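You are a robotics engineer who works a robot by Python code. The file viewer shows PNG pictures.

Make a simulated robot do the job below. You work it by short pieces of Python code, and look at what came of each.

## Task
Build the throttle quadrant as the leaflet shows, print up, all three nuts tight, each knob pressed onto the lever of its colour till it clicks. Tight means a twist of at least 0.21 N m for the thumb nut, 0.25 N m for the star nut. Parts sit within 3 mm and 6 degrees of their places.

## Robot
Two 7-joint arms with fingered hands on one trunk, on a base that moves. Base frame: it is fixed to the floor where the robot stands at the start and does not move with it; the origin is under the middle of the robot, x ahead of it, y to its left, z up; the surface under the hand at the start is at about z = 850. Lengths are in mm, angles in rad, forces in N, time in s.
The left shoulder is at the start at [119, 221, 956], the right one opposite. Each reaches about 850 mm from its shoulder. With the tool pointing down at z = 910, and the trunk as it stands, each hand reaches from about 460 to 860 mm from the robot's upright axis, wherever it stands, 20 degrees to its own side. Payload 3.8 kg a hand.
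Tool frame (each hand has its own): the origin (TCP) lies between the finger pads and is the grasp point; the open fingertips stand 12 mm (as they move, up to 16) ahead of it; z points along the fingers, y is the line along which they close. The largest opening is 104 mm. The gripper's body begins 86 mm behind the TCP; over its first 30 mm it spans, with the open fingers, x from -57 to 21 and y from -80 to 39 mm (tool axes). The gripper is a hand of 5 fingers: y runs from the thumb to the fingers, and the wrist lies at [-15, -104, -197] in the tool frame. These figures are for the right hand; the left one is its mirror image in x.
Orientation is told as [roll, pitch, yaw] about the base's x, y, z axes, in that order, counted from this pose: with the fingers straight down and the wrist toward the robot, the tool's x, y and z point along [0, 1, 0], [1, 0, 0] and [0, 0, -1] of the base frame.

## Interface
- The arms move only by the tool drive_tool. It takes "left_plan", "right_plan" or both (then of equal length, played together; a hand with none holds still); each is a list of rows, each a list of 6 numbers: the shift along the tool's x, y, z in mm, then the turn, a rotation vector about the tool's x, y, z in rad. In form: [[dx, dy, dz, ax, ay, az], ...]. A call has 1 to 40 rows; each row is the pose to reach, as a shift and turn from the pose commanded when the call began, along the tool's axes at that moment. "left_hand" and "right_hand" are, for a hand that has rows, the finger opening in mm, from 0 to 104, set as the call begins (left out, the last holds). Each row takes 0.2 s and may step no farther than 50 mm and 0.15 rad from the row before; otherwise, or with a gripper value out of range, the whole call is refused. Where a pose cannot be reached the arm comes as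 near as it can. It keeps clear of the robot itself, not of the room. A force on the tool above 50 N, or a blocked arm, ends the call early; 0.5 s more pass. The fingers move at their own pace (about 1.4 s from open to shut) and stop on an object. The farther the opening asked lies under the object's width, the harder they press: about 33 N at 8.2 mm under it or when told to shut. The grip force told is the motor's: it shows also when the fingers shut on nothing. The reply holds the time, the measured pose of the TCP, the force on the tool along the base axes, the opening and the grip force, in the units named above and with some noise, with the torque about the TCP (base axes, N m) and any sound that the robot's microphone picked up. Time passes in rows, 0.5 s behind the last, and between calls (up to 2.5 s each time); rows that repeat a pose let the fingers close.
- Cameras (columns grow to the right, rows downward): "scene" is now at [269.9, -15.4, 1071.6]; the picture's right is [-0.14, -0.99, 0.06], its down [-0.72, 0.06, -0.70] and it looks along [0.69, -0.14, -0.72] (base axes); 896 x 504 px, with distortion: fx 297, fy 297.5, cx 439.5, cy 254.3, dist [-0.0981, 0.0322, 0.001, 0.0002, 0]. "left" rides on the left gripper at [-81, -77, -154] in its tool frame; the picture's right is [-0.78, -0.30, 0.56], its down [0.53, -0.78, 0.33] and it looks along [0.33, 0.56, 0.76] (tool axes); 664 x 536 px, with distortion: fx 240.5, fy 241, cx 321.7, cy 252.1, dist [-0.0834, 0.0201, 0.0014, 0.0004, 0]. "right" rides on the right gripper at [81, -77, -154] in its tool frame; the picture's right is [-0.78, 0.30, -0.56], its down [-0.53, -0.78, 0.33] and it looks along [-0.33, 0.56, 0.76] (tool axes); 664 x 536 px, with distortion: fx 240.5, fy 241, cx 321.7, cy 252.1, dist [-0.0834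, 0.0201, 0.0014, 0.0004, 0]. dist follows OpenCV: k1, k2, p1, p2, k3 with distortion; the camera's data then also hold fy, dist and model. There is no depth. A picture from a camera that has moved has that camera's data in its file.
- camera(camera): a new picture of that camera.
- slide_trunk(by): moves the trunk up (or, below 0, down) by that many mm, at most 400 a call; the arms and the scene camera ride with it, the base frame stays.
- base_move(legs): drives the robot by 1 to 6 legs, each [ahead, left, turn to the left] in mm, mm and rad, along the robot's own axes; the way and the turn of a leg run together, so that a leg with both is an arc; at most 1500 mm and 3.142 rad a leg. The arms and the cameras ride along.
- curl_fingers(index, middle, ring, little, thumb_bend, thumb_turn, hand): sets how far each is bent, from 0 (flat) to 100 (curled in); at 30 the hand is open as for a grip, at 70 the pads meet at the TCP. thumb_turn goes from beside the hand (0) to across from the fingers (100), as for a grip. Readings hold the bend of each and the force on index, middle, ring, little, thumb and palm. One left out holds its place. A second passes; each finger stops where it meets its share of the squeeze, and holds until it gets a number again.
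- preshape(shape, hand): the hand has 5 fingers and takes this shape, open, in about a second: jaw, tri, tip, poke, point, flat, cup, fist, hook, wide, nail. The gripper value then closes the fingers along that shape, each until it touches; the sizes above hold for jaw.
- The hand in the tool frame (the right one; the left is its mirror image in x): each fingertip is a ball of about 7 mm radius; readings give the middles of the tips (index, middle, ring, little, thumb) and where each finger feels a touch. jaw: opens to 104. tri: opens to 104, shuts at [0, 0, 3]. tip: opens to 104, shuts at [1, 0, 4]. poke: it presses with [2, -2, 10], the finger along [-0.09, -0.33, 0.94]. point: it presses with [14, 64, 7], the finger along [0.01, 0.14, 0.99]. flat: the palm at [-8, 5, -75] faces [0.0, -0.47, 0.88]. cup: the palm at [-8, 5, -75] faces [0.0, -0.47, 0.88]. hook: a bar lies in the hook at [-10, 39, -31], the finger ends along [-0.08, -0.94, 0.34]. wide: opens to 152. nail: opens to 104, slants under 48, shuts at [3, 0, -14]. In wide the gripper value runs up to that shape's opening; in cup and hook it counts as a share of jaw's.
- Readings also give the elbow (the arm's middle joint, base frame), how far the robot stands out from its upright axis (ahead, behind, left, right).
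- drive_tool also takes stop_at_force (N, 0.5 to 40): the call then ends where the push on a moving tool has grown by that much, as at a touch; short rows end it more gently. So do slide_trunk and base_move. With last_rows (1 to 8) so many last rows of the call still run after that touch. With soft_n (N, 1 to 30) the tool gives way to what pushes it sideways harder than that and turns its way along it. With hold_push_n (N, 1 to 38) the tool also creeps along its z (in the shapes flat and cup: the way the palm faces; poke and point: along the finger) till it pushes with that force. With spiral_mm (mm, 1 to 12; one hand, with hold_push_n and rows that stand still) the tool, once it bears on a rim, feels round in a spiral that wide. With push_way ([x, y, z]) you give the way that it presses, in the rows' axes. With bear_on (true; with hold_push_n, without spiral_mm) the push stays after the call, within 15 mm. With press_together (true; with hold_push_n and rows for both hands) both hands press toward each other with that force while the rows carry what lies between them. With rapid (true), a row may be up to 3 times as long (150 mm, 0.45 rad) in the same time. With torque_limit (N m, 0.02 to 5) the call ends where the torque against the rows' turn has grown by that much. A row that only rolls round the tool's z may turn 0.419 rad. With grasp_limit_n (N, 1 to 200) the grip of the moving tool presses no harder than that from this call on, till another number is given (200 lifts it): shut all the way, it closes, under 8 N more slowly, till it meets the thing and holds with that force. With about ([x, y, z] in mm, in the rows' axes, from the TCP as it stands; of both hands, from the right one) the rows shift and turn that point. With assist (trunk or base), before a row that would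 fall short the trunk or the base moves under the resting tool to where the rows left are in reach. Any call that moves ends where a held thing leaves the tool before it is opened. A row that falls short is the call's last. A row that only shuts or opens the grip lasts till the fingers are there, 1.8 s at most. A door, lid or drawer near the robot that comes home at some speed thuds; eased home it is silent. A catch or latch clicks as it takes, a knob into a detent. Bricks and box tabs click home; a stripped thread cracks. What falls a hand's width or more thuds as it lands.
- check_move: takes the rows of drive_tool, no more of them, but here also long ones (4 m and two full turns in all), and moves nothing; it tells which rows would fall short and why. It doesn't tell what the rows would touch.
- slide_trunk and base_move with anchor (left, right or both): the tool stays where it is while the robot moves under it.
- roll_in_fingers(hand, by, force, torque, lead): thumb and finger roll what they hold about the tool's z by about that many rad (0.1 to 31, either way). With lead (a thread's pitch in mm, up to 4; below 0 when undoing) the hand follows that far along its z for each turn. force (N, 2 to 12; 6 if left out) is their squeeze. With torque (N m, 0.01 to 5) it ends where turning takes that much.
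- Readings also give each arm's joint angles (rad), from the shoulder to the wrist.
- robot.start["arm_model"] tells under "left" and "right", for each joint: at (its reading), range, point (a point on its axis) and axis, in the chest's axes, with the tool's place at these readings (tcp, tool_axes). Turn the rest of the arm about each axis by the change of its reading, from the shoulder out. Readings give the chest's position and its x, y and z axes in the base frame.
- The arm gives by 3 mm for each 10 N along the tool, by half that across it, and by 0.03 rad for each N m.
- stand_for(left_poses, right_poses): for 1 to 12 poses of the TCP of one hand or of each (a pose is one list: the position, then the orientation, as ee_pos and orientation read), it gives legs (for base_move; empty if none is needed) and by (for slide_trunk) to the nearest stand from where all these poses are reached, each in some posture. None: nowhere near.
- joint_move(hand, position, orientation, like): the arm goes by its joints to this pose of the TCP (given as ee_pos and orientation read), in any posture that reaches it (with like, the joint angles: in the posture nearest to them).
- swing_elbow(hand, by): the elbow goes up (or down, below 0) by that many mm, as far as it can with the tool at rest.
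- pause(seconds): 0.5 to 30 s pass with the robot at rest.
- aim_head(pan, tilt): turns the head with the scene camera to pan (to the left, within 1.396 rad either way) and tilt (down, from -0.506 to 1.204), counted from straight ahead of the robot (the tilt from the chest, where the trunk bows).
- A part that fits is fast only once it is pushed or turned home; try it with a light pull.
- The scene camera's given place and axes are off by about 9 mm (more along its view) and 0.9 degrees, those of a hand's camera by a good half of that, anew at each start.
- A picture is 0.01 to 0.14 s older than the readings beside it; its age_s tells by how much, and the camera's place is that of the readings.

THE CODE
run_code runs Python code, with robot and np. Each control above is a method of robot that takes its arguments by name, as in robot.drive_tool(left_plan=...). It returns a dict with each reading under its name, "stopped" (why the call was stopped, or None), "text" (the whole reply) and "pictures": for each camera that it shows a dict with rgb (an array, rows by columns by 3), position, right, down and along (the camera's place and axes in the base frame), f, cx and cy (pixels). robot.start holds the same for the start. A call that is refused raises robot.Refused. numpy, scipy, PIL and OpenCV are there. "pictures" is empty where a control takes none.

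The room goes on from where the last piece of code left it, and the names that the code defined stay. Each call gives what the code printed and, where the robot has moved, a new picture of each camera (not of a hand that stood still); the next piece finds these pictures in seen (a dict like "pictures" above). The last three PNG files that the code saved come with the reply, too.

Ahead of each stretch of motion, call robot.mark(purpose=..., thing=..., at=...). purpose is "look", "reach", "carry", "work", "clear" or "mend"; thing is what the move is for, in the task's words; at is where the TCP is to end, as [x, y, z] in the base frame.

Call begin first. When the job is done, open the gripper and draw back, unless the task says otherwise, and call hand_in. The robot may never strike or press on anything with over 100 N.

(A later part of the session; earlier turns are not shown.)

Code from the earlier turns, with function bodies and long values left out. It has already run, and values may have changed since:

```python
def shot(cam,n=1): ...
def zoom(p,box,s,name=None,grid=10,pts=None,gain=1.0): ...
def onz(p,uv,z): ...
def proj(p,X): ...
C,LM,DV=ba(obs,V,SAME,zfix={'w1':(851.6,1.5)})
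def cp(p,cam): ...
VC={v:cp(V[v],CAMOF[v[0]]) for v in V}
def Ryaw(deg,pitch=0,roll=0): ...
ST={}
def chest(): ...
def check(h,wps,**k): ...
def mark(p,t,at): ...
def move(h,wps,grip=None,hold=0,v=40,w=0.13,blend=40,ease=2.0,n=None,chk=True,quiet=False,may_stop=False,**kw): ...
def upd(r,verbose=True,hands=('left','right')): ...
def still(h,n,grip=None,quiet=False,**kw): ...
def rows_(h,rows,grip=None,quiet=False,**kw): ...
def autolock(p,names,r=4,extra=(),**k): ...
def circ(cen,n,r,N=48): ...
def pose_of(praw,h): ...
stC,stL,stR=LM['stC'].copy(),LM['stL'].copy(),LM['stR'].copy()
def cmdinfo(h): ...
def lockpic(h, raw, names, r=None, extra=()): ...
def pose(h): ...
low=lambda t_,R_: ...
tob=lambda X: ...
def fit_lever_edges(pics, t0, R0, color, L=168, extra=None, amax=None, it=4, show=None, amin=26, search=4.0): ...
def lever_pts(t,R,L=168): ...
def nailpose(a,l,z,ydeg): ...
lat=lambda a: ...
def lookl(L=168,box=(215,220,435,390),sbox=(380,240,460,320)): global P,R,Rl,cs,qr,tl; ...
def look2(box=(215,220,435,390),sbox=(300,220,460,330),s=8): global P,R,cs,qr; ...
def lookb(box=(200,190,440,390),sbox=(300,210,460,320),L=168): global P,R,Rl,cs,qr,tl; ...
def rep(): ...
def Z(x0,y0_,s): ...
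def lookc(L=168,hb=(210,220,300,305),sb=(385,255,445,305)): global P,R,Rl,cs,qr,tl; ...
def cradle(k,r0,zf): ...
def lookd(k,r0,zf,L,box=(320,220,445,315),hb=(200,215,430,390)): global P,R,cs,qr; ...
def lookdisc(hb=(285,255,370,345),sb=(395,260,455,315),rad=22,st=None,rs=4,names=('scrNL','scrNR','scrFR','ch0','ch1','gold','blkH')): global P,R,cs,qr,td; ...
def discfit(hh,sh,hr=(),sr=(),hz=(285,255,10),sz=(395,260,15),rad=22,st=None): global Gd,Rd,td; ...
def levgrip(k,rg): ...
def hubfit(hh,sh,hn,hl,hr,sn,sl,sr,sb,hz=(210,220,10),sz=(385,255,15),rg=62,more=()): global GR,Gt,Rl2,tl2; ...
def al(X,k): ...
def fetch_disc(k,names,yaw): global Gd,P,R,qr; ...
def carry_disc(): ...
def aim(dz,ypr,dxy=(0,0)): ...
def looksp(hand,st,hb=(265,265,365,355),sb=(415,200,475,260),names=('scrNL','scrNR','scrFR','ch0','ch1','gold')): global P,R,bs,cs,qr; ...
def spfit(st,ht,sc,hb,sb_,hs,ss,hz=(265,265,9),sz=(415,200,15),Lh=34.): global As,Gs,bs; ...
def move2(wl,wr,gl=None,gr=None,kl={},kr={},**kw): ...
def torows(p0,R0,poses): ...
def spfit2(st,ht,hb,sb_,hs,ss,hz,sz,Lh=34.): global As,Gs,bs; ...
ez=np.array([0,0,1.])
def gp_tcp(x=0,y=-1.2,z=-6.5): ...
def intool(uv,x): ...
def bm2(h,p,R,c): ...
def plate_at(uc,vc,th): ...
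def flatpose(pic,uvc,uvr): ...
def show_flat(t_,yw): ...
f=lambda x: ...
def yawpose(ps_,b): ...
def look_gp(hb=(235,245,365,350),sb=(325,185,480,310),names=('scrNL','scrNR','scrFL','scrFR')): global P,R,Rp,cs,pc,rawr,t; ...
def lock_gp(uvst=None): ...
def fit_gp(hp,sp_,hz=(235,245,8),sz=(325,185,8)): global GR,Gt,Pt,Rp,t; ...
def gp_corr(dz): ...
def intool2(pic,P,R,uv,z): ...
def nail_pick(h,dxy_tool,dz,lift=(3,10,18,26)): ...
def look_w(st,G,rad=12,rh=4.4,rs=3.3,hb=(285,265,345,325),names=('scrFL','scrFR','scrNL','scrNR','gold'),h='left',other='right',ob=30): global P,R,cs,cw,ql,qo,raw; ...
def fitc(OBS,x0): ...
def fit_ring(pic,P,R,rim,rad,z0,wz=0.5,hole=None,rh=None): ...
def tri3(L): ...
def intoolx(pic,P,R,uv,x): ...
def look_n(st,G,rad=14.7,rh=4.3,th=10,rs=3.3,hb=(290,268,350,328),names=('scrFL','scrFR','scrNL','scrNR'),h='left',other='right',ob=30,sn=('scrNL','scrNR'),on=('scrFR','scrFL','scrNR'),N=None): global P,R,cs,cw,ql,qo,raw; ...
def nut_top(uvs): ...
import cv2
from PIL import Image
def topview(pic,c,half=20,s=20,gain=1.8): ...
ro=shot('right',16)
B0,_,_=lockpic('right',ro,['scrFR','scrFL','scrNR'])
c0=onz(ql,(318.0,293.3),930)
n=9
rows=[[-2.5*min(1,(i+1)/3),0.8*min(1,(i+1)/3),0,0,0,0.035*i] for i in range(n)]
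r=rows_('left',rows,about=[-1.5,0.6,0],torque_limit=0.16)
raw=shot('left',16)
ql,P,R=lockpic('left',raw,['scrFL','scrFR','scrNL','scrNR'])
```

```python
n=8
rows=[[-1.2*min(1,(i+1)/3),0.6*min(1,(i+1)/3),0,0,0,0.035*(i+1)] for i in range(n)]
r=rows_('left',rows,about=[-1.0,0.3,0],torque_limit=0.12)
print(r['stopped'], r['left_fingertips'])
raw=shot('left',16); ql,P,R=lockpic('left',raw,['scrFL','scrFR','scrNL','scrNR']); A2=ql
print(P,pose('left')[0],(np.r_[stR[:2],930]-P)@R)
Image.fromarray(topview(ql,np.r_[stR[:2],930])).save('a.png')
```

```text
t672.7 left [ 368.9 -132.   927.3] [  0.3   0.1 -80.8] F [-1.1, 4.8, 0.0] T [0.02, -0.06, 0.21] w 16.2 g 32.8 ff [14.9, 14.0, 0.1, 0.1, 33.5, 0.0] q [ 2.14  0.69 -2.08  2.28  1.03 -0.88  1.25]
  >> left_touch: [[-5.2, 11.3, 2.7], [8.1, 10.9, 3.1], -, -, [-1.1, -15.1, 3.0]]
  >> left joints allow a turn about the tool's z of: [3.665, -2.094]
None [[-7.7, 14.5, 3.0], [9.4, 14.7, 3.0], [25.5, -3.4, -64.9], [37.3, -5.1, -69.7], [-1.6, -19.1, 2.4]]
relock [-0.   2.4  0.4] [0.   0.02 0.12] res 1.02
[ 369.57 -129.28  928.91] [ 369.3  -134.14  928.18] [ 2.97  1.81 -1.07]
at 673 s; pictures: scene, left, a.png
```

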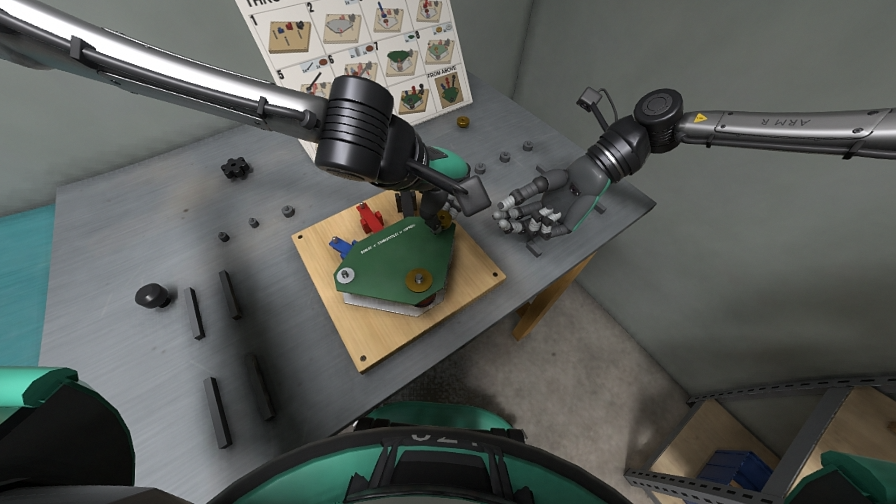

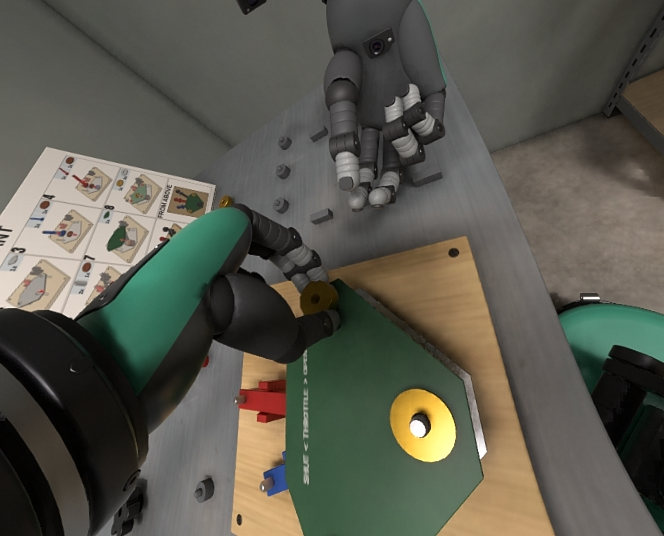

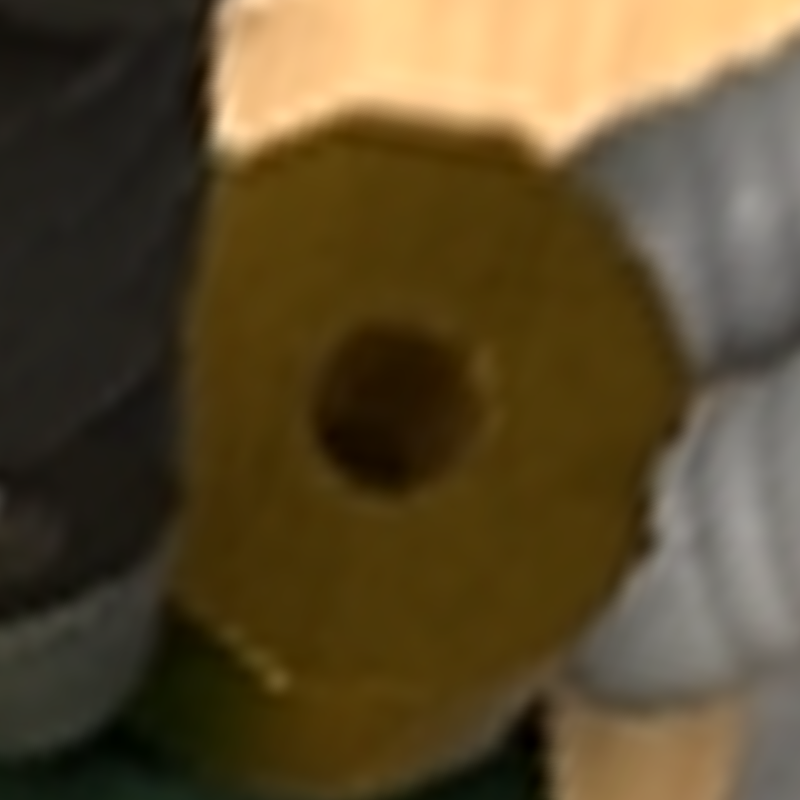

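```python
n=10
rows=[[0,0,0,0,0,0.045*(i+1)] for i in range(n)]
r=rows_('left',rows,about=[0.0,0.0,0],torque_limit=0.10)
print(r['stopped'], r['left_fingertips'])
raw=shot('left',16); ql,P,R=lockpic('left',raw,['scrFL','scrFR','scrNL','scrNR']); A3=ql
print(P,pose('left')[0],(np.r_[stR[:2],930]-P)@R)
Image.fromarray(topview(ql,np.r_[stR[:2],930])).save('a.png')
```

```text
t674.0 left [ 368.7 -131.7  927.3] [  0.3   0.  -88.3] F [-1.4, 1.7, 0.4] T [0.01, 0.0, 0.27] w 16.2 g 32.9 ff [14.7, 17.2, 0.1, 0.0, 33.8, 0.1] q [ 2.16  0.71 -2.11  2.26  1.09 -0.78  1.08]
  >> left_touch: [[-6.0, 11.4, 3.2], [8.3, 10.6, 2.5], -, -, [-1.8, -14.6, 2.4]]
  >> left joints allow a turn about the tool's z of: [0.349, -2.269]
  >> stopped in row 4 (left hand): the torque grew by the amount asked; the commanded pose is now the measured one
stopped in row 4 (left hand): the torque grew by the amount asked; the commanded pose is now the measured one [[-7.7, 14.5, 3.0], [9.4, 14.7, 3.0], [25.5, -3.4, -64.9], [37.3, -5.1, -69.7], [-3.4, -19.0, 2.9]]
relock [ 0.8  1.8 -0.8] [ 0.01 -0.01  0.  ] res 0.24
[ 369.88 -129.3   928.3 ] [ 368.73 -133.05  928.03] [ 2.87  1.39 -1.68]
at 674 s; pictures: scene, left, a.png
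```

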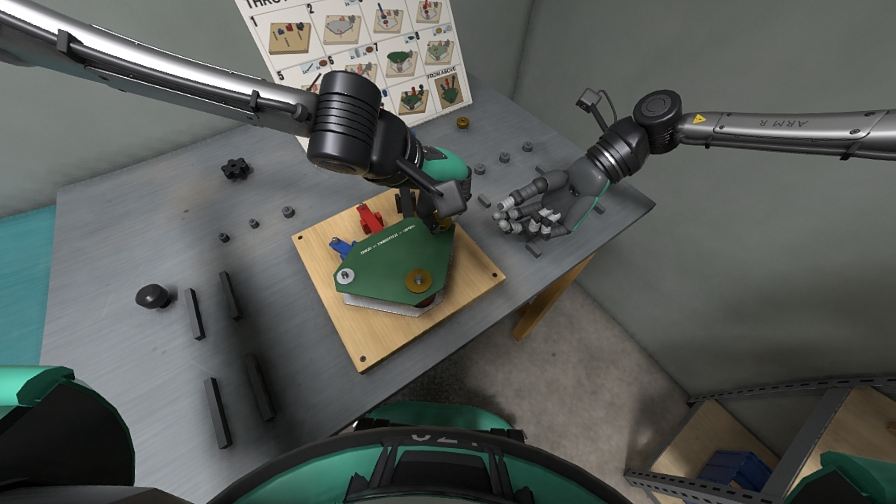

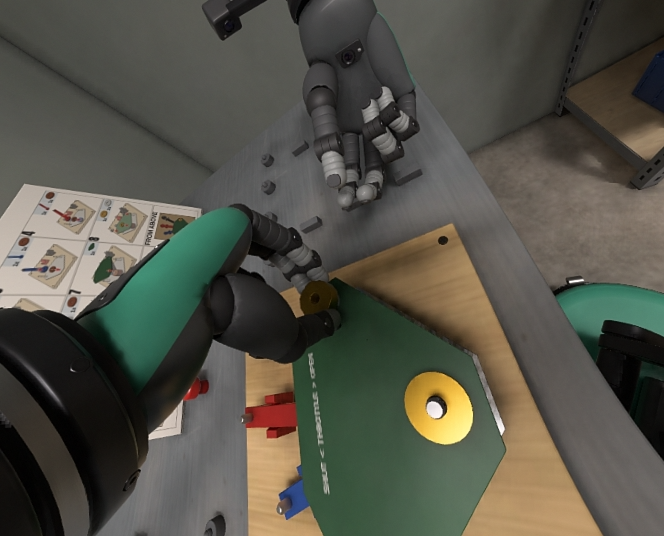

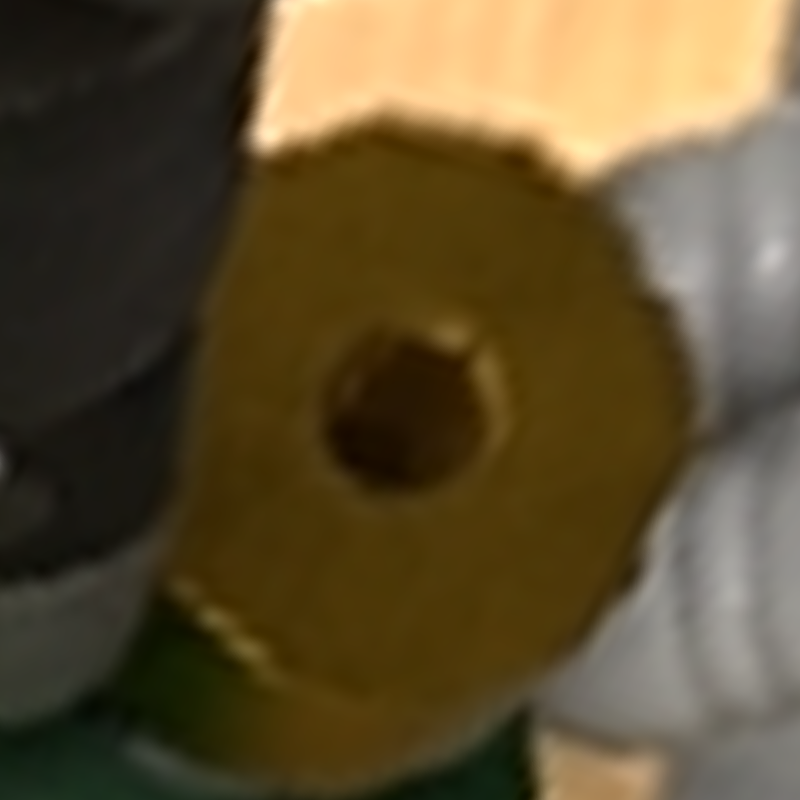

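```python
rows=[[0,0,0,0,0,0.04*(i+1)] for i in range(4)]
r=rows_('left',rows,about=[0.0,0.0,0],torque_limit=0.12)
print(r['stopped'], r['left_fingertips'])
raw=shot('left',16); ql,P,R=lockpic('left',raw,['scrFL','scrFR','scrNL','scrNR']); A4=ql
print(P,pose('left')[0],(np.r_[stR[:2],930]-P)@R)
Image.fromarray(topview(ql,np.r_[stR[:2],930])).save('a.png')
print(LM)
```

```text
t675.4 left [ 368.8 -131.6  928. ] [  0.4   0.  -92.6] F [-2.6, 0.5, 0.1] T [-0.05, -0.01, 0.38] w 16.2 g 33.1 ff [13.8, 19.7, 0.1, 0.0, 36.4, 0.1] q [ 2.16  0.73 -2.12  2.25  1.14 -0.72  0.96]
  >> left_touch: [[-6.4, 10.3, 2.8], [6.5, 12.1, 3.9], -, -, [0.3, -14.2, 2.8]]
  >> left joints allow a turn about the tool's z of: [3.491, -2.269]
  >> stopped in row 3 (left hand): the torque grew by the amount asked; the commanded pose is now the measured one
stopped in row 3 (left hand): the torque grew by the amount asked; the commanded pose is now the measured one [[-8.7, 15.3, 3.5], [7.9, 15.7, 4.3], [25.5, -3.4, -64.9], [37.3, -5.1, -69.7], [-2.0, -18.3, 2.3]]
relock [ 1.5  1.3 -0.7] [ 0.01 -0.01  0.  ] res 0.24
[ 369.58 -129.08  927.51] [ 368.64 -132.59  927.98] [ 3.28  1.37 -2.47]
{'scrFL': array([542.89,  34.72, 869.17]), 'scrFR': array([ 505.46, -186.32,  869.19]), 'scrNL': array([308.67,  74.08, 869.18]), 'scrNR': array([ 271.31, -147.09,  869.12]), 'w1': array([587.36, 345.24, 850.96]), 'w2': array([966.02, 140.47, 850.94]), 'sp2': array([966.1 , 207.51, 883.71]), 'sp1': array([ 580.31, -338.96,  883.74]), 'tn2': array([927.41,  -5.34, 865.85]), 'tn1': array([ 587.83, -408.95,  865.95]), 'star': array([805.36,  47.09, 873.19]), 'gh0': array([818.39, 189.55, 853.43]), 'gh1': array([907.06, 237.53, 853.49]), 'gh2': array([750.85, 263.59, 853.56]), 'ch0': array([447.98, 280.43, 862.3 ]), 'ch1':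 array([373.76, 212.73, 869.93]), 'ch2': array([399.42, 367.61, 855.72]), 'stC': array([324.96, -42.17, 925.68]), 'stL': array([399.18,  25.44, 923.8 ]), 'stR': array([ 372.79, -130.59,  923.82]), 'redH': array([ 398.9 , -246.9 ,  866.15]), 'bluH': array([ 328.55, -235.91,  866.23]), 'blkH': array([ 258.4 , -225.52,  866.2 ]), 'd1': array([ 466.66, -253.94,  866.09]), 'd2': array([ 455.38, -321.1 ,  866.12]), 'd3': array([ 443.9 , -388.19,  866.1 ]), 'd4': array([ 432.46, -455.42,  866.07]), 'gold': array([624.93,  20.96, 863.96]), 'leafTL': array([ 854.09, -105.12, 1116.35]), 'leafBL': array([703.94, -82.76, 855.73]), 'leafBR': array([ 640.94, -502.55,  854.32]), 'redK': array([ 645.19, -132.23,  875.11]), 'bluK': array([ 625.79, -277.76,  873.44]), 'blkK': array([603.88, 260.44, 878.31])}
at 675 s; pictures: scene, left, a.png
```

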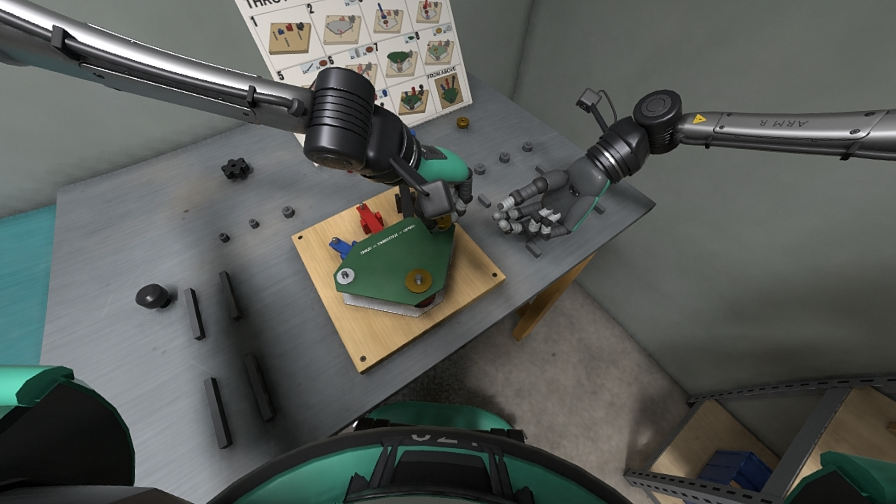

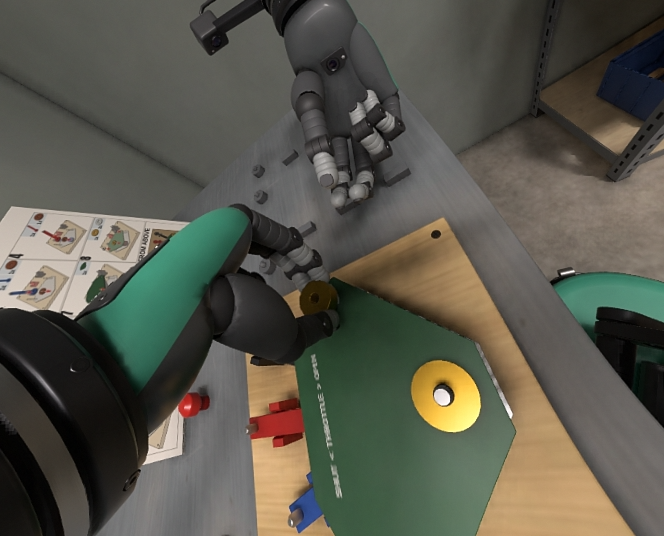

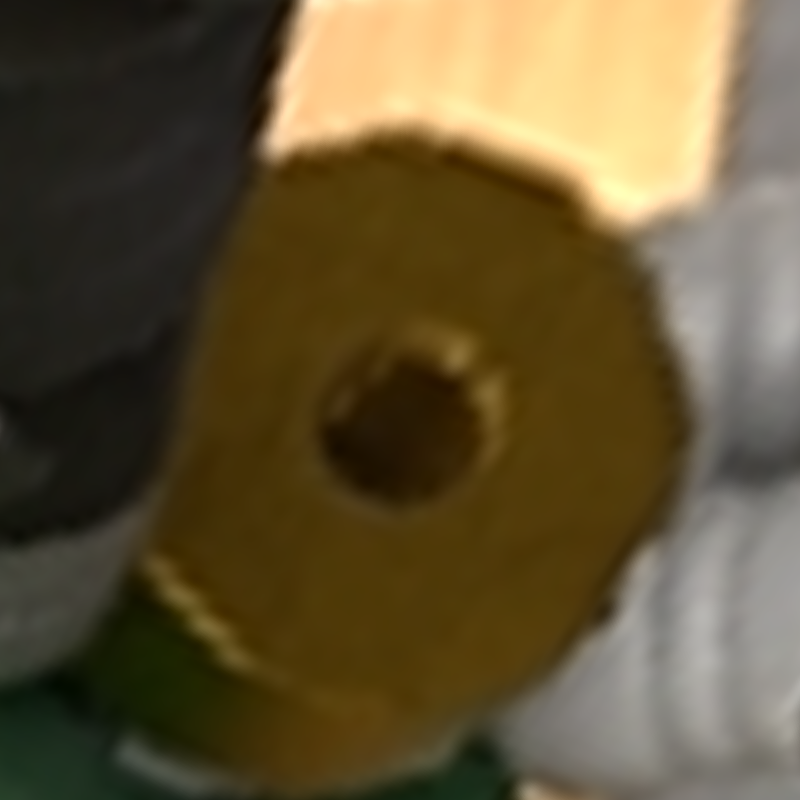

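```python
yaws=list(range(-240,121,15))
def rng(h,p,c,th=0.08):
    return ''.join('#' if (m:=bm2(h,p,Ryaw(y),c))>0.2 else '+' if m>th else '.' for y in yaws)
print('      ',''.join(str(abs(y)//10%10) if y%60==0 else ' ' for y in yaws), yaws)
c0=chest(); fw=np.array([np.cos(-0.838),np.sin(-0.838),0])
for back,up in((0,0),(0,100),(60,0),(110,0),(60,100)):
    c=(c0[0]-fw*back+[0,0,up],c0[1])
    print(back,up)
    for nm,p in(('stC',stC+[0,0,12]),('stL',stL+[0,0,6])):
        print('  ',nm,'L',rng('left',p,c),'R',rng('right',p,c))
```

```text
       4   8   2   6   0   6   2 [-240, -225, -210, -195, -180, -165, -150, -135, -120, -105, -90, -75, -60, -45, -30, -15, 0, 15, 30, 45, 60, 75, 90, 105, 120]
0 0
   stC L #######+.......+#+.++#### R ######+.++###++..++######
   stL L ######++............+#### R ##++......++#############
0 100
   stC L ########+.....+++..+##### R ######+...+###+++########
   stL L #######++...........+#### R ##+.......++#############
60 0
   stC L #########++..++###+..+### R #####+.++################
   stL L #########+......+#++.+### R #+........+##############
110 0
   stC L ###################+..+## R ####+..+#################
   stL L ###########++++####+..+## R +.........+#############+
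60 100
   stC L ##########++++###+..+#### R #####+...################
   stL L ##########+....+##...+### R #+........++#############
at 675 s; pictures: none, as the robot has not moved
```

```python
cs=autolock(cp(shot('scene',16),'scene'),['scrNL','scrNR','scrFL'],3)
c_=proj(cs,LM['star'])[0].round().astype(int); print(c_)
zoom(cs,(c_[0]-22,c_[1]-18,c_[0]+22,c_[1]+22),20,'a.png',gain=2.0,pts=proj(cs,circ(LM['star'],ez,25,24)))
Image.fromarray(topview(cs,LM['star'],half=40,s=10,gain=2.5)).save('b.png')
print(list(VC.keys()))
for k,v in VC.items():
    try:
        u=proj(v,LM['star'])[0]; d=np.linalg.norm(np.array(v['position'])-LM['star'])
        print(k,u.round(),round(d),v['rgb'].shape)
    except Exception as e: print(k,e)
```

```text
relock [-0.3 -0.1  0.4] [-0.06  0.03 -0.05] res 0.08
[233 165]
['S0', 'S1', 'S2', 'S3', 'L0', 'R0', 'S4', 'S5', 'R2', 'R3', 'R4', 'S6', 'L1', 'R5', 'R6']
S0 [355. 112.] 582 (504, 896, 3)
S1 [261. 258.] 591 (504, 896, 3)
S2 [-205.  -86.] 618 (504, 896, 3)
S3 [667. 114.] 596 (504, 896, 3)
L0 [388. 154.] 543 (536, 664, 3)
R0 [155. 119.] 599 (536, 664, 3)
S4 [531.  15.] 796 (504, 896, 3)
S5 [477. 253.] 749 (504, 896, 3)
R2 [356. 442.] 585 (536, 664, 3)
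R3 [272. 501.] 367 (536, 664, 3)
R4 [215. 812.] 215 (536, 664, 3)
S6 [235. 168.] 742 (504, 896, 3)
L1 [268. 351.] 543 (536, 664, 3)
R5 [372. 114.] 652 (536, 664, 3)
R6 [ 178. -172.] 600 (536, 664, 3)
at 675 s; pictures: a.png, b.png
```

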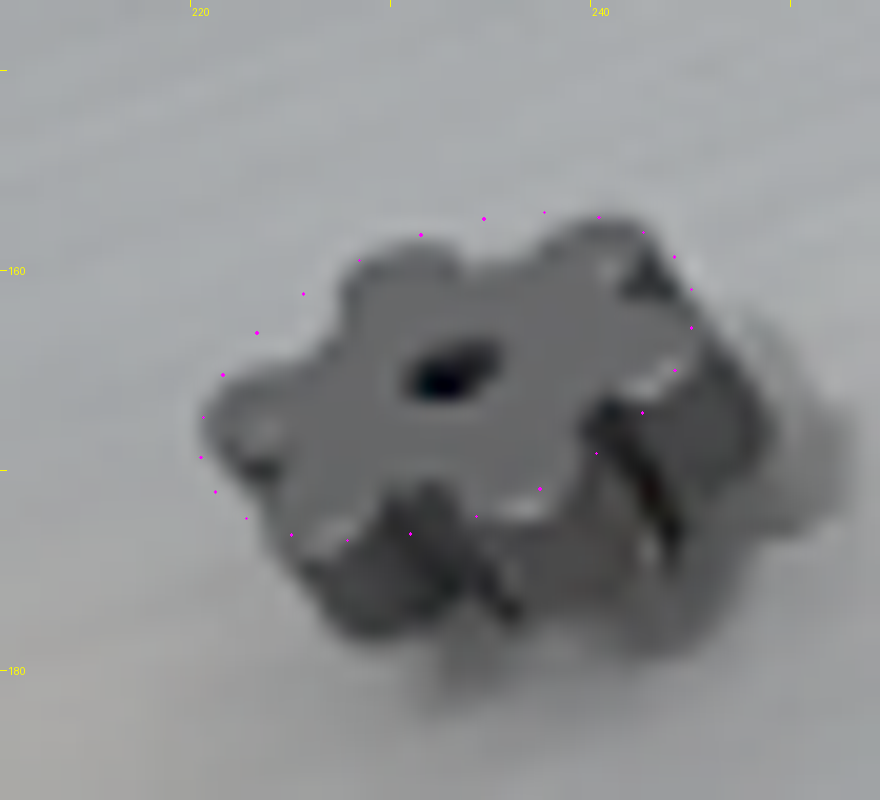

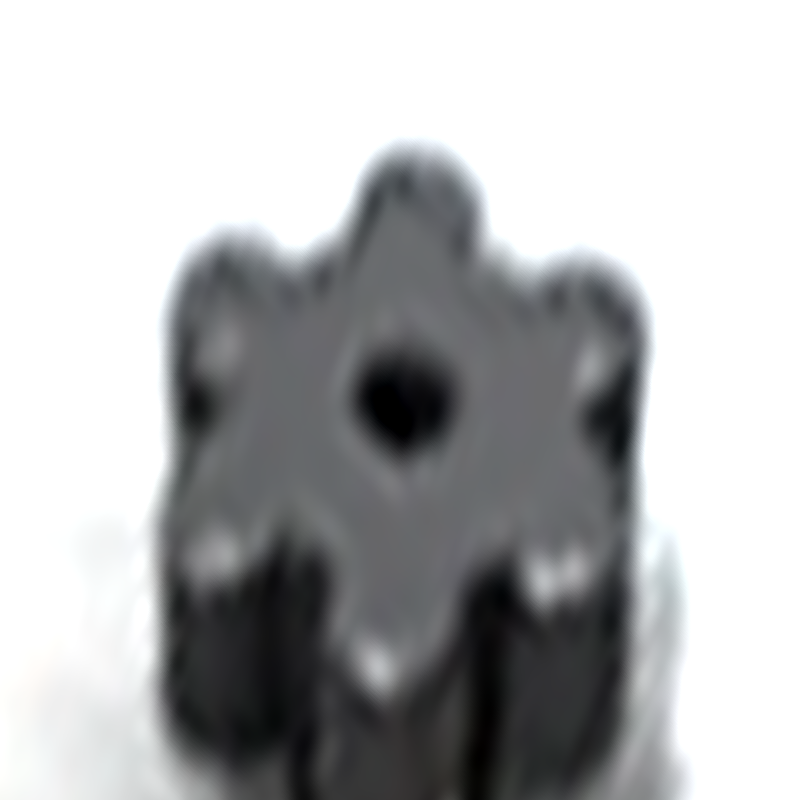

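```python
p,R_=pose('left'); mark('clear','thumb nut',p+[0,0,35])
r=still('left',2,grip=44,quiet=True)
sn=LM['star']; Rst=Ryaw(-94)
wps=[(p+[0,0,38],Rst),([600,-10,975],Rst),(np.r_[sn[:2],935]-[15,0,0],Rst),(np.r_[sn[:2]-[3,0],903],Rst)]
check('left',wps,v=45,blend=35)
mark('reach','star nut',[sn[0],sn[1],870])
r=move('left',wps,v=45,blend=35,grip=56)
r=upd(robot.preshape(shape='tip',hand='left'),True,('left',))
rawl=shot('left',10); pl=cp(rawl,'left'); P,R=pose_of(rawl,'left'); T=cmdinfo('left')[2]; print(T.round(1))
zoom(pl,(250,230,390,350),7,'a.png',gain=2.0,pts=proj(pl,np.r_[circ(sn,ez,26,24),P+T@R.T]))
Image.fromarray(topview(pl,sn,half=45,s=10,gain=2.5)).save('b.png')
```

```text
>> left_mean force: [-0.66, 0.3, 0.08]
  >> right_mean force: [0.02, 0.03, -0.04]
14 rows: every row is in reach
left fingertips at the last pose, as now bent (base frame): [[791.0, 19.0, 899.0], [808.0, 17.0, 899.0], [828.0, 52.0, 959.0], [839.0, 53.0, 965.0], [805.0, 77.0, 900.0]]
t680.5 left [803.8  47.  901.8] [ -0.2   0.1 -93.9] F [-0.2, 0.0, 1.2] T [0.02, -0.01, 0.03] w 54.7 g 0.0 ff [0.2, 0.0, 0.0, 0.0, 0.0, 0.1] q [ 1.89  1.15 -2.05  1.07  2.4  -1.01 -1.17]
  >> left joints allow a turn about the tool's z of: [0.524, -3.316]
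t681.4 left [803.8  47.1 901.9] [  0.    0.1 -93.8] F [-0.5, -0.6, -0.2] T [0.0, -0.01, 0.01] w 101.4 g 0.1 ff [0.0, 0.0, 0.0, 0.1, 0.1, 0.1] q [ 1.9   1.15 -2.05  1.07  2.39 -1.01 -1.17]
[[ -1.2  56.    2.8]
 [  9.   -3.9 -42.2]
 [ 25.3  -6.9 -55.2]
 [ 36.3  -7.9 -62.2]
 [ -1.2 -59.    1.8]]
at 681 s; pictures: scene, left, a.png, b.png
```

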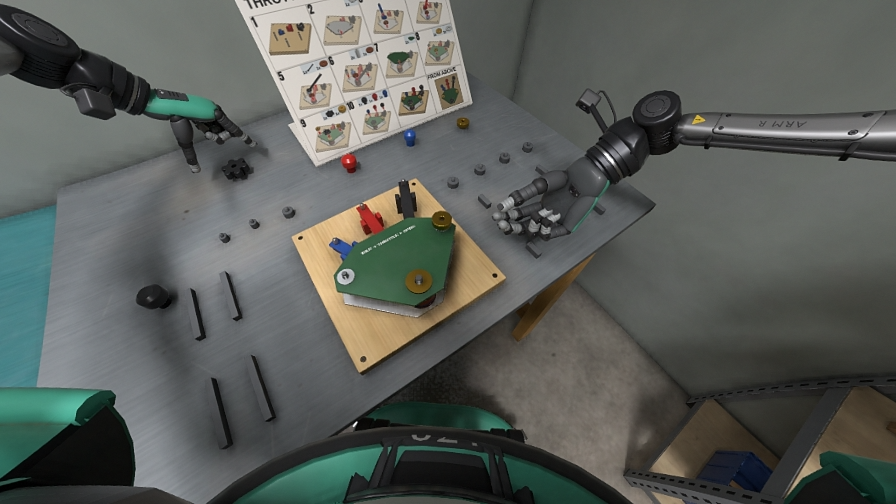

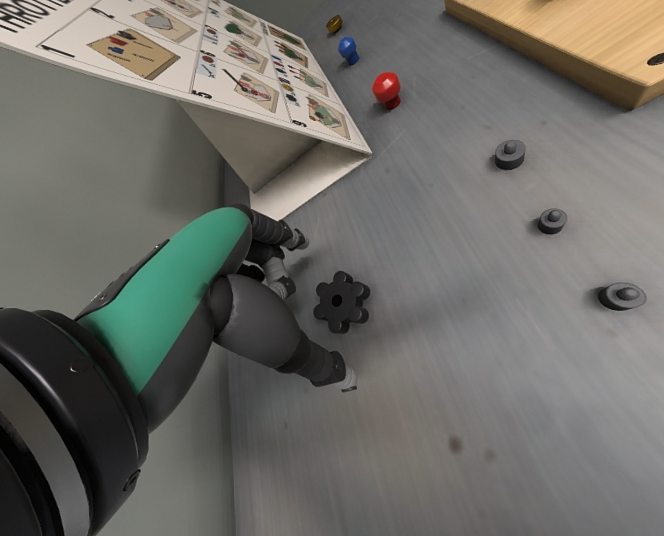

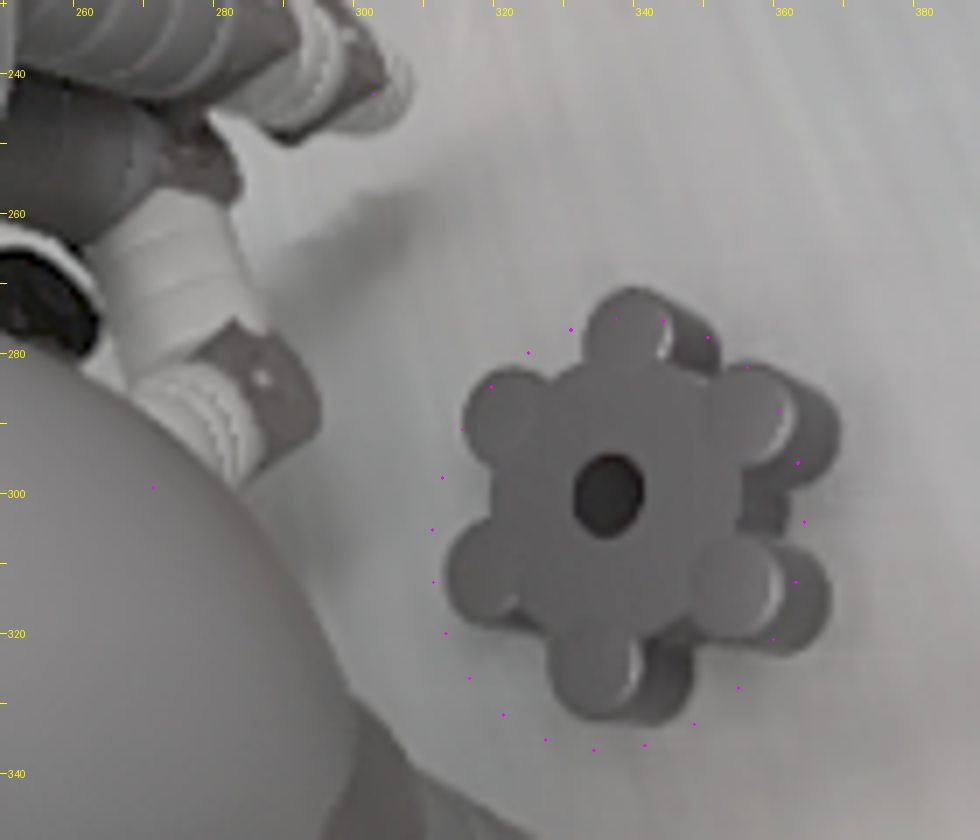

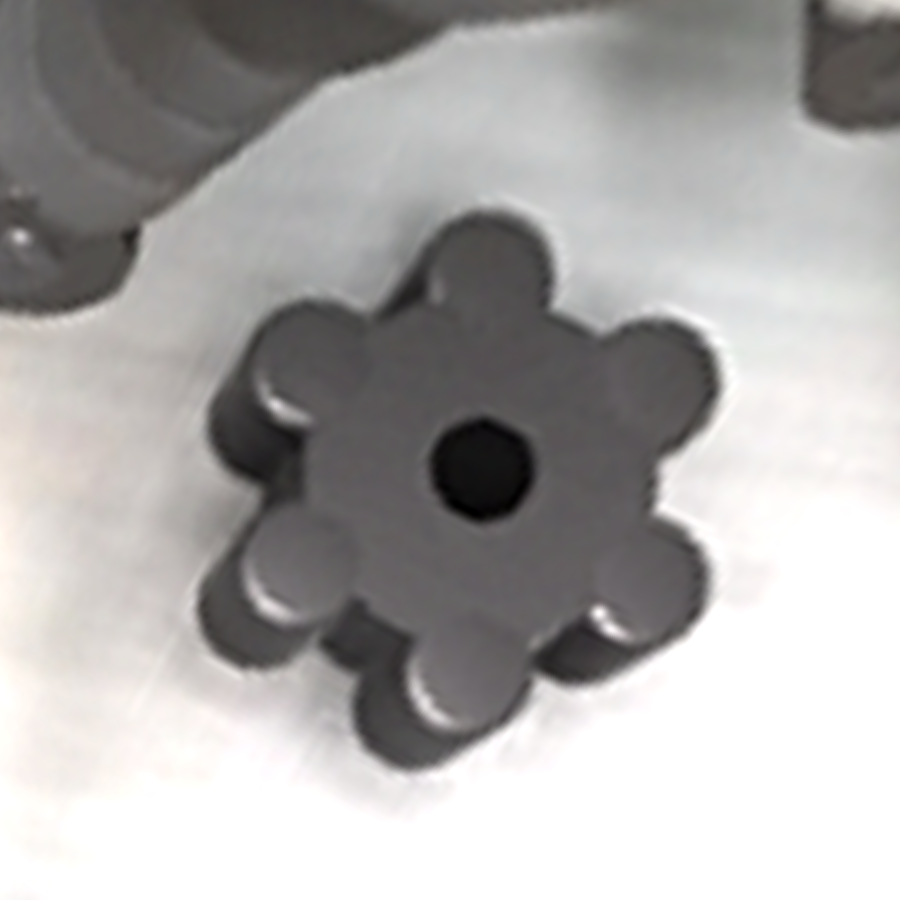

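```python
c_=intool2(pl,P,R,(336.5,300.3),P[2]-873.2); print(c_)
p,R_=pose('left'); d=R_@np.array([c_[0]-0.5,c_[1]-0.8,0]); Rg=Ryaw(-93); dz=c_[2]+2.8
r=move('left',[(p+d-[0,0,dz-14],Rg),(p+d-[0,0,dz],Rg)],grip=56,v=7,blend=6,stop_at_force=3)
assert not r['stopped']
rawl=shot('left',6); pl=cp(rawl,'left'); P,R=pose_of(rawl,'left'); T=cmdinfo('left')[2]; print(T.round(1))
zoom(pl,(260,235,380,355),8,'a.png',gain=2.0,pts=proj(pl,P+T@R.T))
```

```text
[-0.78  3.99 28.12]
t683.9 left [801.6  44.2 872.4] [ -0.1   0.2 -92.9] F [0.0, 0.0, -0.4] T [0.01, 0.03, -0.01] w 54.7 g 0.0 ff [0.1, 0.0, 0.0, 0.0, 0.1, 0.0] q [ 1.82  1.14 -2.03  1.07  2.41 -0.94 -1.18]
  >> left joints allow a turn about the tool's z of: [0.524, -3.142]
[[ -0.1  34.    3.7]
 [  9.2  -4.  -47.3]
 [ 25.2  -7.3 -55.3]
 [ 36.2  -9.1 -62.3]
 [ -0.1 -36.1   2.7]]
at 684 s; pictures: scene, left, a.png
```

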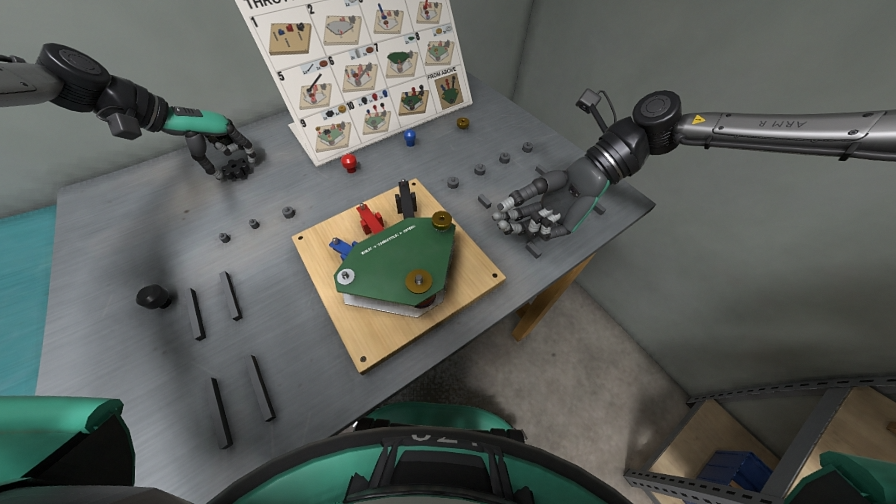

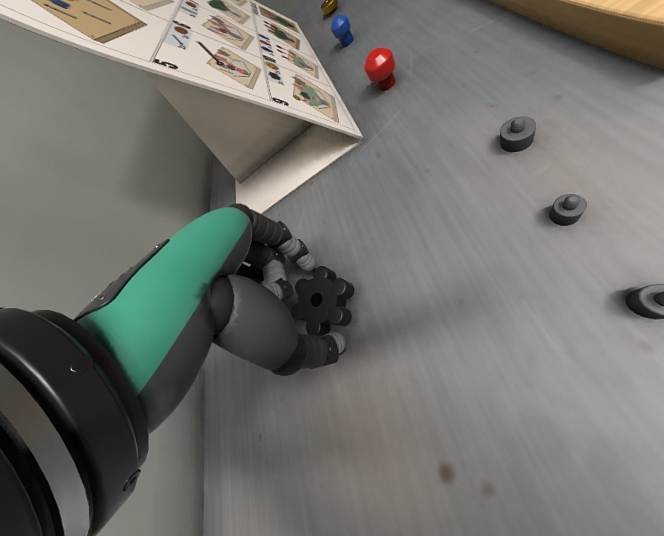

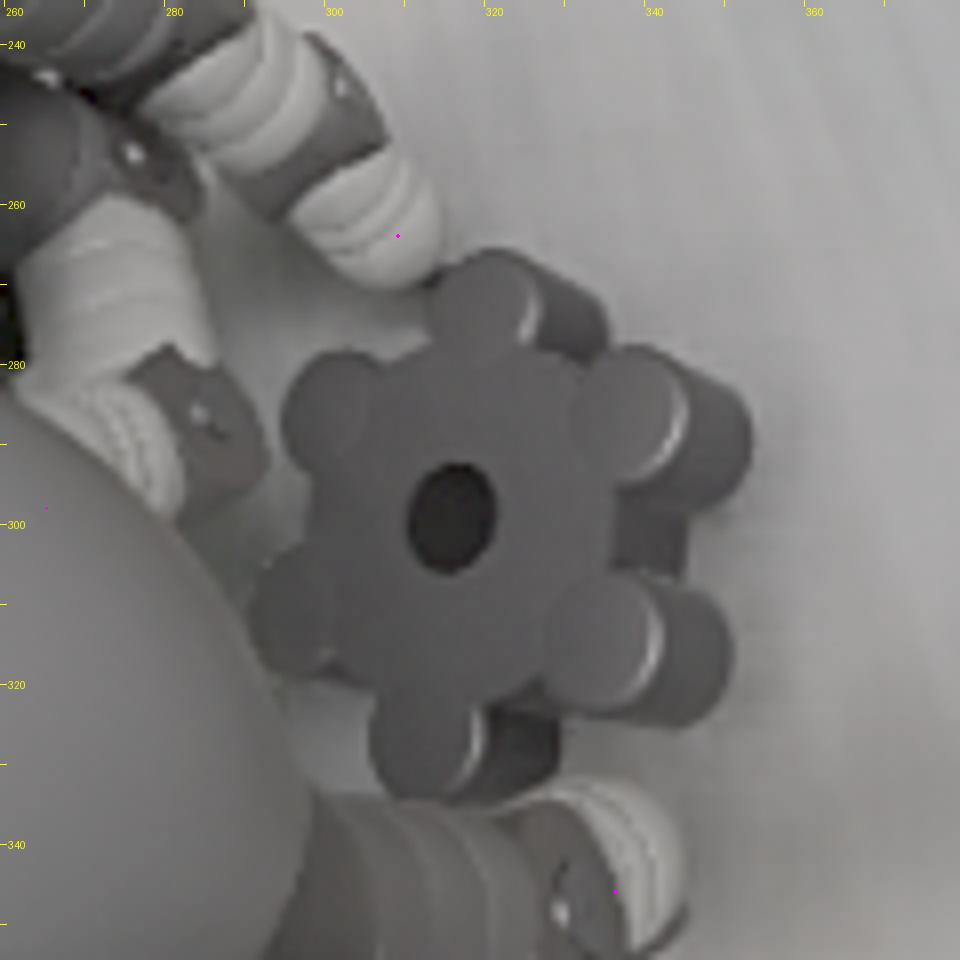

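```python
p,R_=pose('left')
r=rows_('left',torows(p,R_,[(p-[0,0,1.3],R_)]*4),grip=0,grasp_limit_n=8); print(cmdinfo('left')[2][[0,4]].round(1))
assert ST['left_gripper_width']>28 and ST['left_grip_force']>5
mark('carry','star nut',stC+[0,0,23])
p,R_=pose('left')
r=rows_('left',torows(p,R_,[(p+[0,0,z]+np.array([-1,0,0])*max(0,z-16)*.6,R_) for z in (2,6,12,20,30,40)]))
rawl=shot('left',10); pl=cp(rawl,'left'); P,R=pose_of(rawl,'left'); T=cmdinfo('left')[2]; print(T[[0,4]].round(1))
zoom(pl,(280,255,360,345),11,'a.png',gain=2.0,pts=proj(pl,P+T@R.T))
cs=autolock(cp(shot('scene',12),'scene'),['scrNL','scrNR','scrFL'],3); c_=proj(cs,P)[0].round().astype(int)
zoom(cs,(c_[0]-26,c_[1]-18,c_[0]+26,c_[1]+40),16,'b.png',gain=2.0,pts=proj(cs,np.r_[circ(P+[0,0,3],ez,26,24),circ(P-[0,0,20],ez,10,12)]))
```

```text
t685.2 left [801.2  43.5 871.2] [ -0.1   0.2 -92.9] F [-0.1, 0.1, -0.2] T [0.02, -0.02, -0.03] w 34.4 g 8.0 ff [5.7, 0.0, 0.0, 0.0, 5.3, 0.0] q [ 1.81  1.14 -2.03  1.06  2.42 -0.94 -1.18]
  >> left_mean force: [0.18, -0.06, -0.01]
  >> left_touch: [[0.3, 18.9, 4.6], -, -, -, [-0.5, -22.4, 2.9]]
  >> right_mean force: [0.42, -0.22, 0.13]
  >> left joints allow a turn about the tool's z of: [0.524, -3.142]
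[[ -0.1  22.    4.2]
 [  0.2 -26.1   3.2]]
t686.8 left [786.2  44.7 911.7] [  0.    0.1 -92.9] F [-1.0, -0.2, 0.4] T [-0.02, 0.0, -0.03] w 30.9 g 8.3 ff [7.7, 0.0, 0.1, 0.0, 6.9, 0.1] q [ 1.92  1.22 -2.02  1.2   2.3  -0.98 -1.05]
  >> left_touch: [[0.3, 18.9, 4.3], -, -, -, [0.3, -21.6, 3.5]]
  >> left joints allow a turn about the tool's z of: [0.698, -3.316]
[[ -0.1  22.    4.2]
 [ -0.1 -25.1   3.2]]
relock [-0.2 -0.1  0.3] [-0.06  0.03 -0.04] res 0.08
at 687 s; pictures: scene, left, a.png, b.png
```

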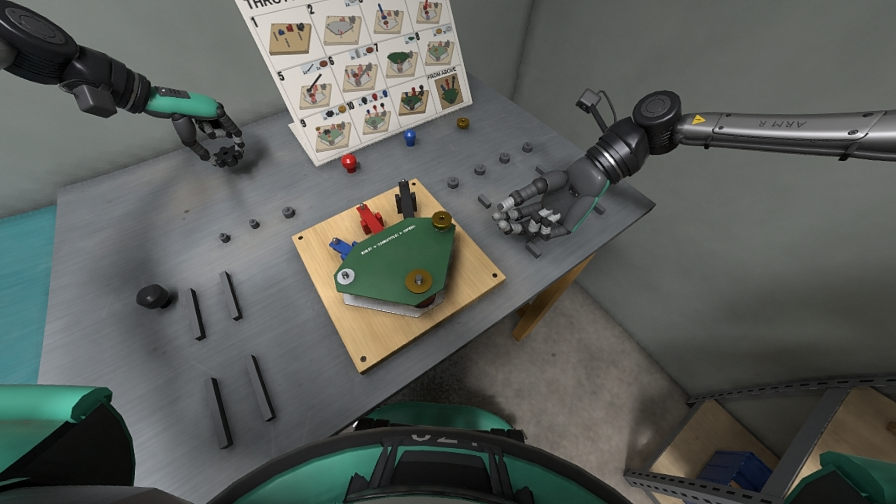

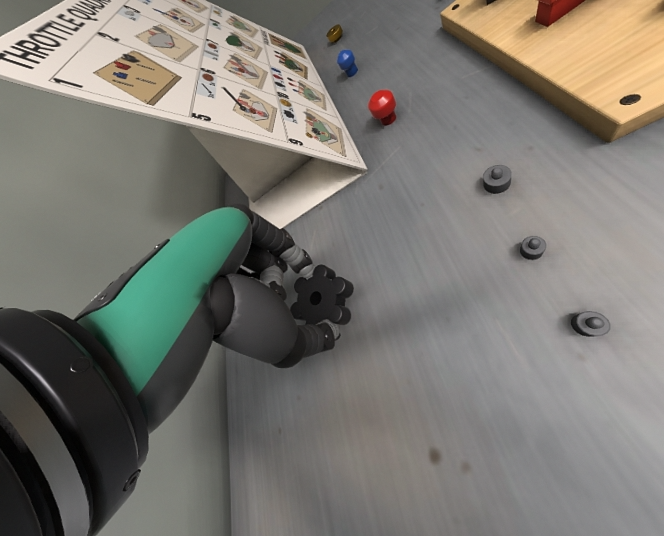

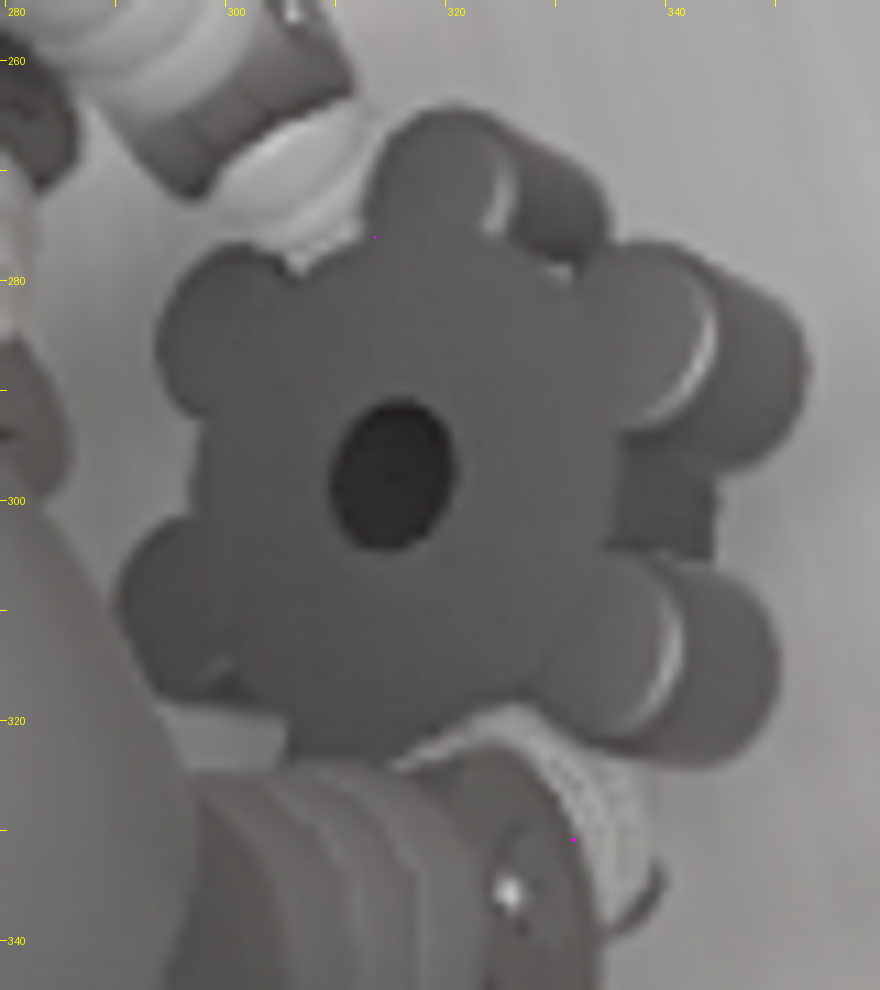

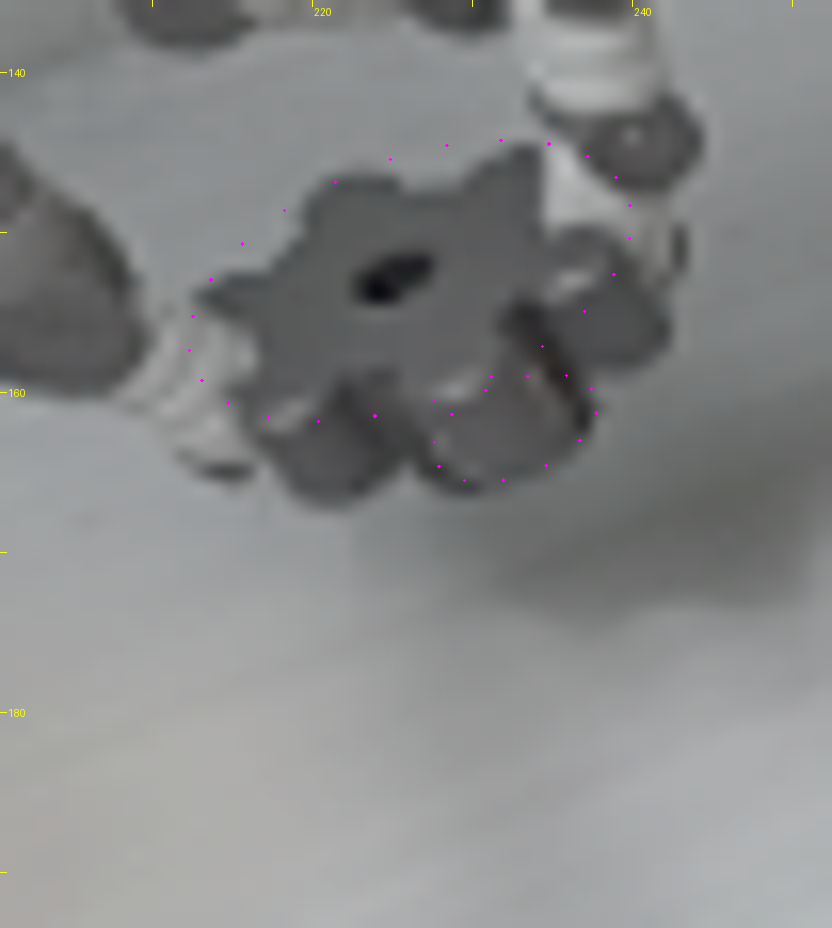

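```python
Gs=intool2(pl,P,R,(315.2,297.7),-2.6); print(Gs)
Rc=Ryaw(-155); p,R_=pose('left'); tgt=stC+[0,0,23+5]-Rc@Gs-[3.5,2,-1.3]
wps=[([650,20,972],Ryaw(-135)),([480,-20,982],Rc),(tgt+[0,0,20],Rc),(tgt,Rc)]
r=move('left',wps,v=40,blend=35,hold=2)
def look_s(st,G,th=23,**k):
    look_n(st,G,rad=10,rh=5.3,th=th,rs=4.3,hb=(280,258,360,338),ob=34,**k)
look_s(stC,Gs,on=('scrFR','scrFL','scrNR'))
```

```text
[ 1.    1.16 -2.6 ]
t690.7 left [322.5 -43.9 952.4] [   0.2    0.1 -155.1] F [-0.3, -0.2, 0.0] T [0.03, 0.02, -0.02] w 30.4 g 8.1 ff [9.5, 0.1, 0.1, 0.0, 8.3, 0.0] q [ 2.06  0.92 -1.94  2.26  2.13 -0.86 -0.79]
  >> left_mean force: [-0.1, 0.04, -0.88]
  >> left_touch: [[-0.3, 19.2, 4.1], -, -, -, [-0.8, -22.0, 3.5]]
  >> right_mean force: [-0.27, 0.4, 0.16]
  >> left joints allow a turn about the tool's z of: [2.967, -0.698]
relock [ 4.5  1.6 -0.9] [ 0.01 -0.03 -0.  ] res 0.46
bottom centre - tip [0.31 0.3  7.06] true-cmd [3.87 2.28 0.22]
relock [-0.  -0.1  0. ] [-0.04  0.   -0.04] res 0.01
relock [ 2.7 -2.   0.7] [-0.   -0.02 -0.03] res 0.28
at 691 s; pictures: scene, left, a.png, b.png, c.png
```

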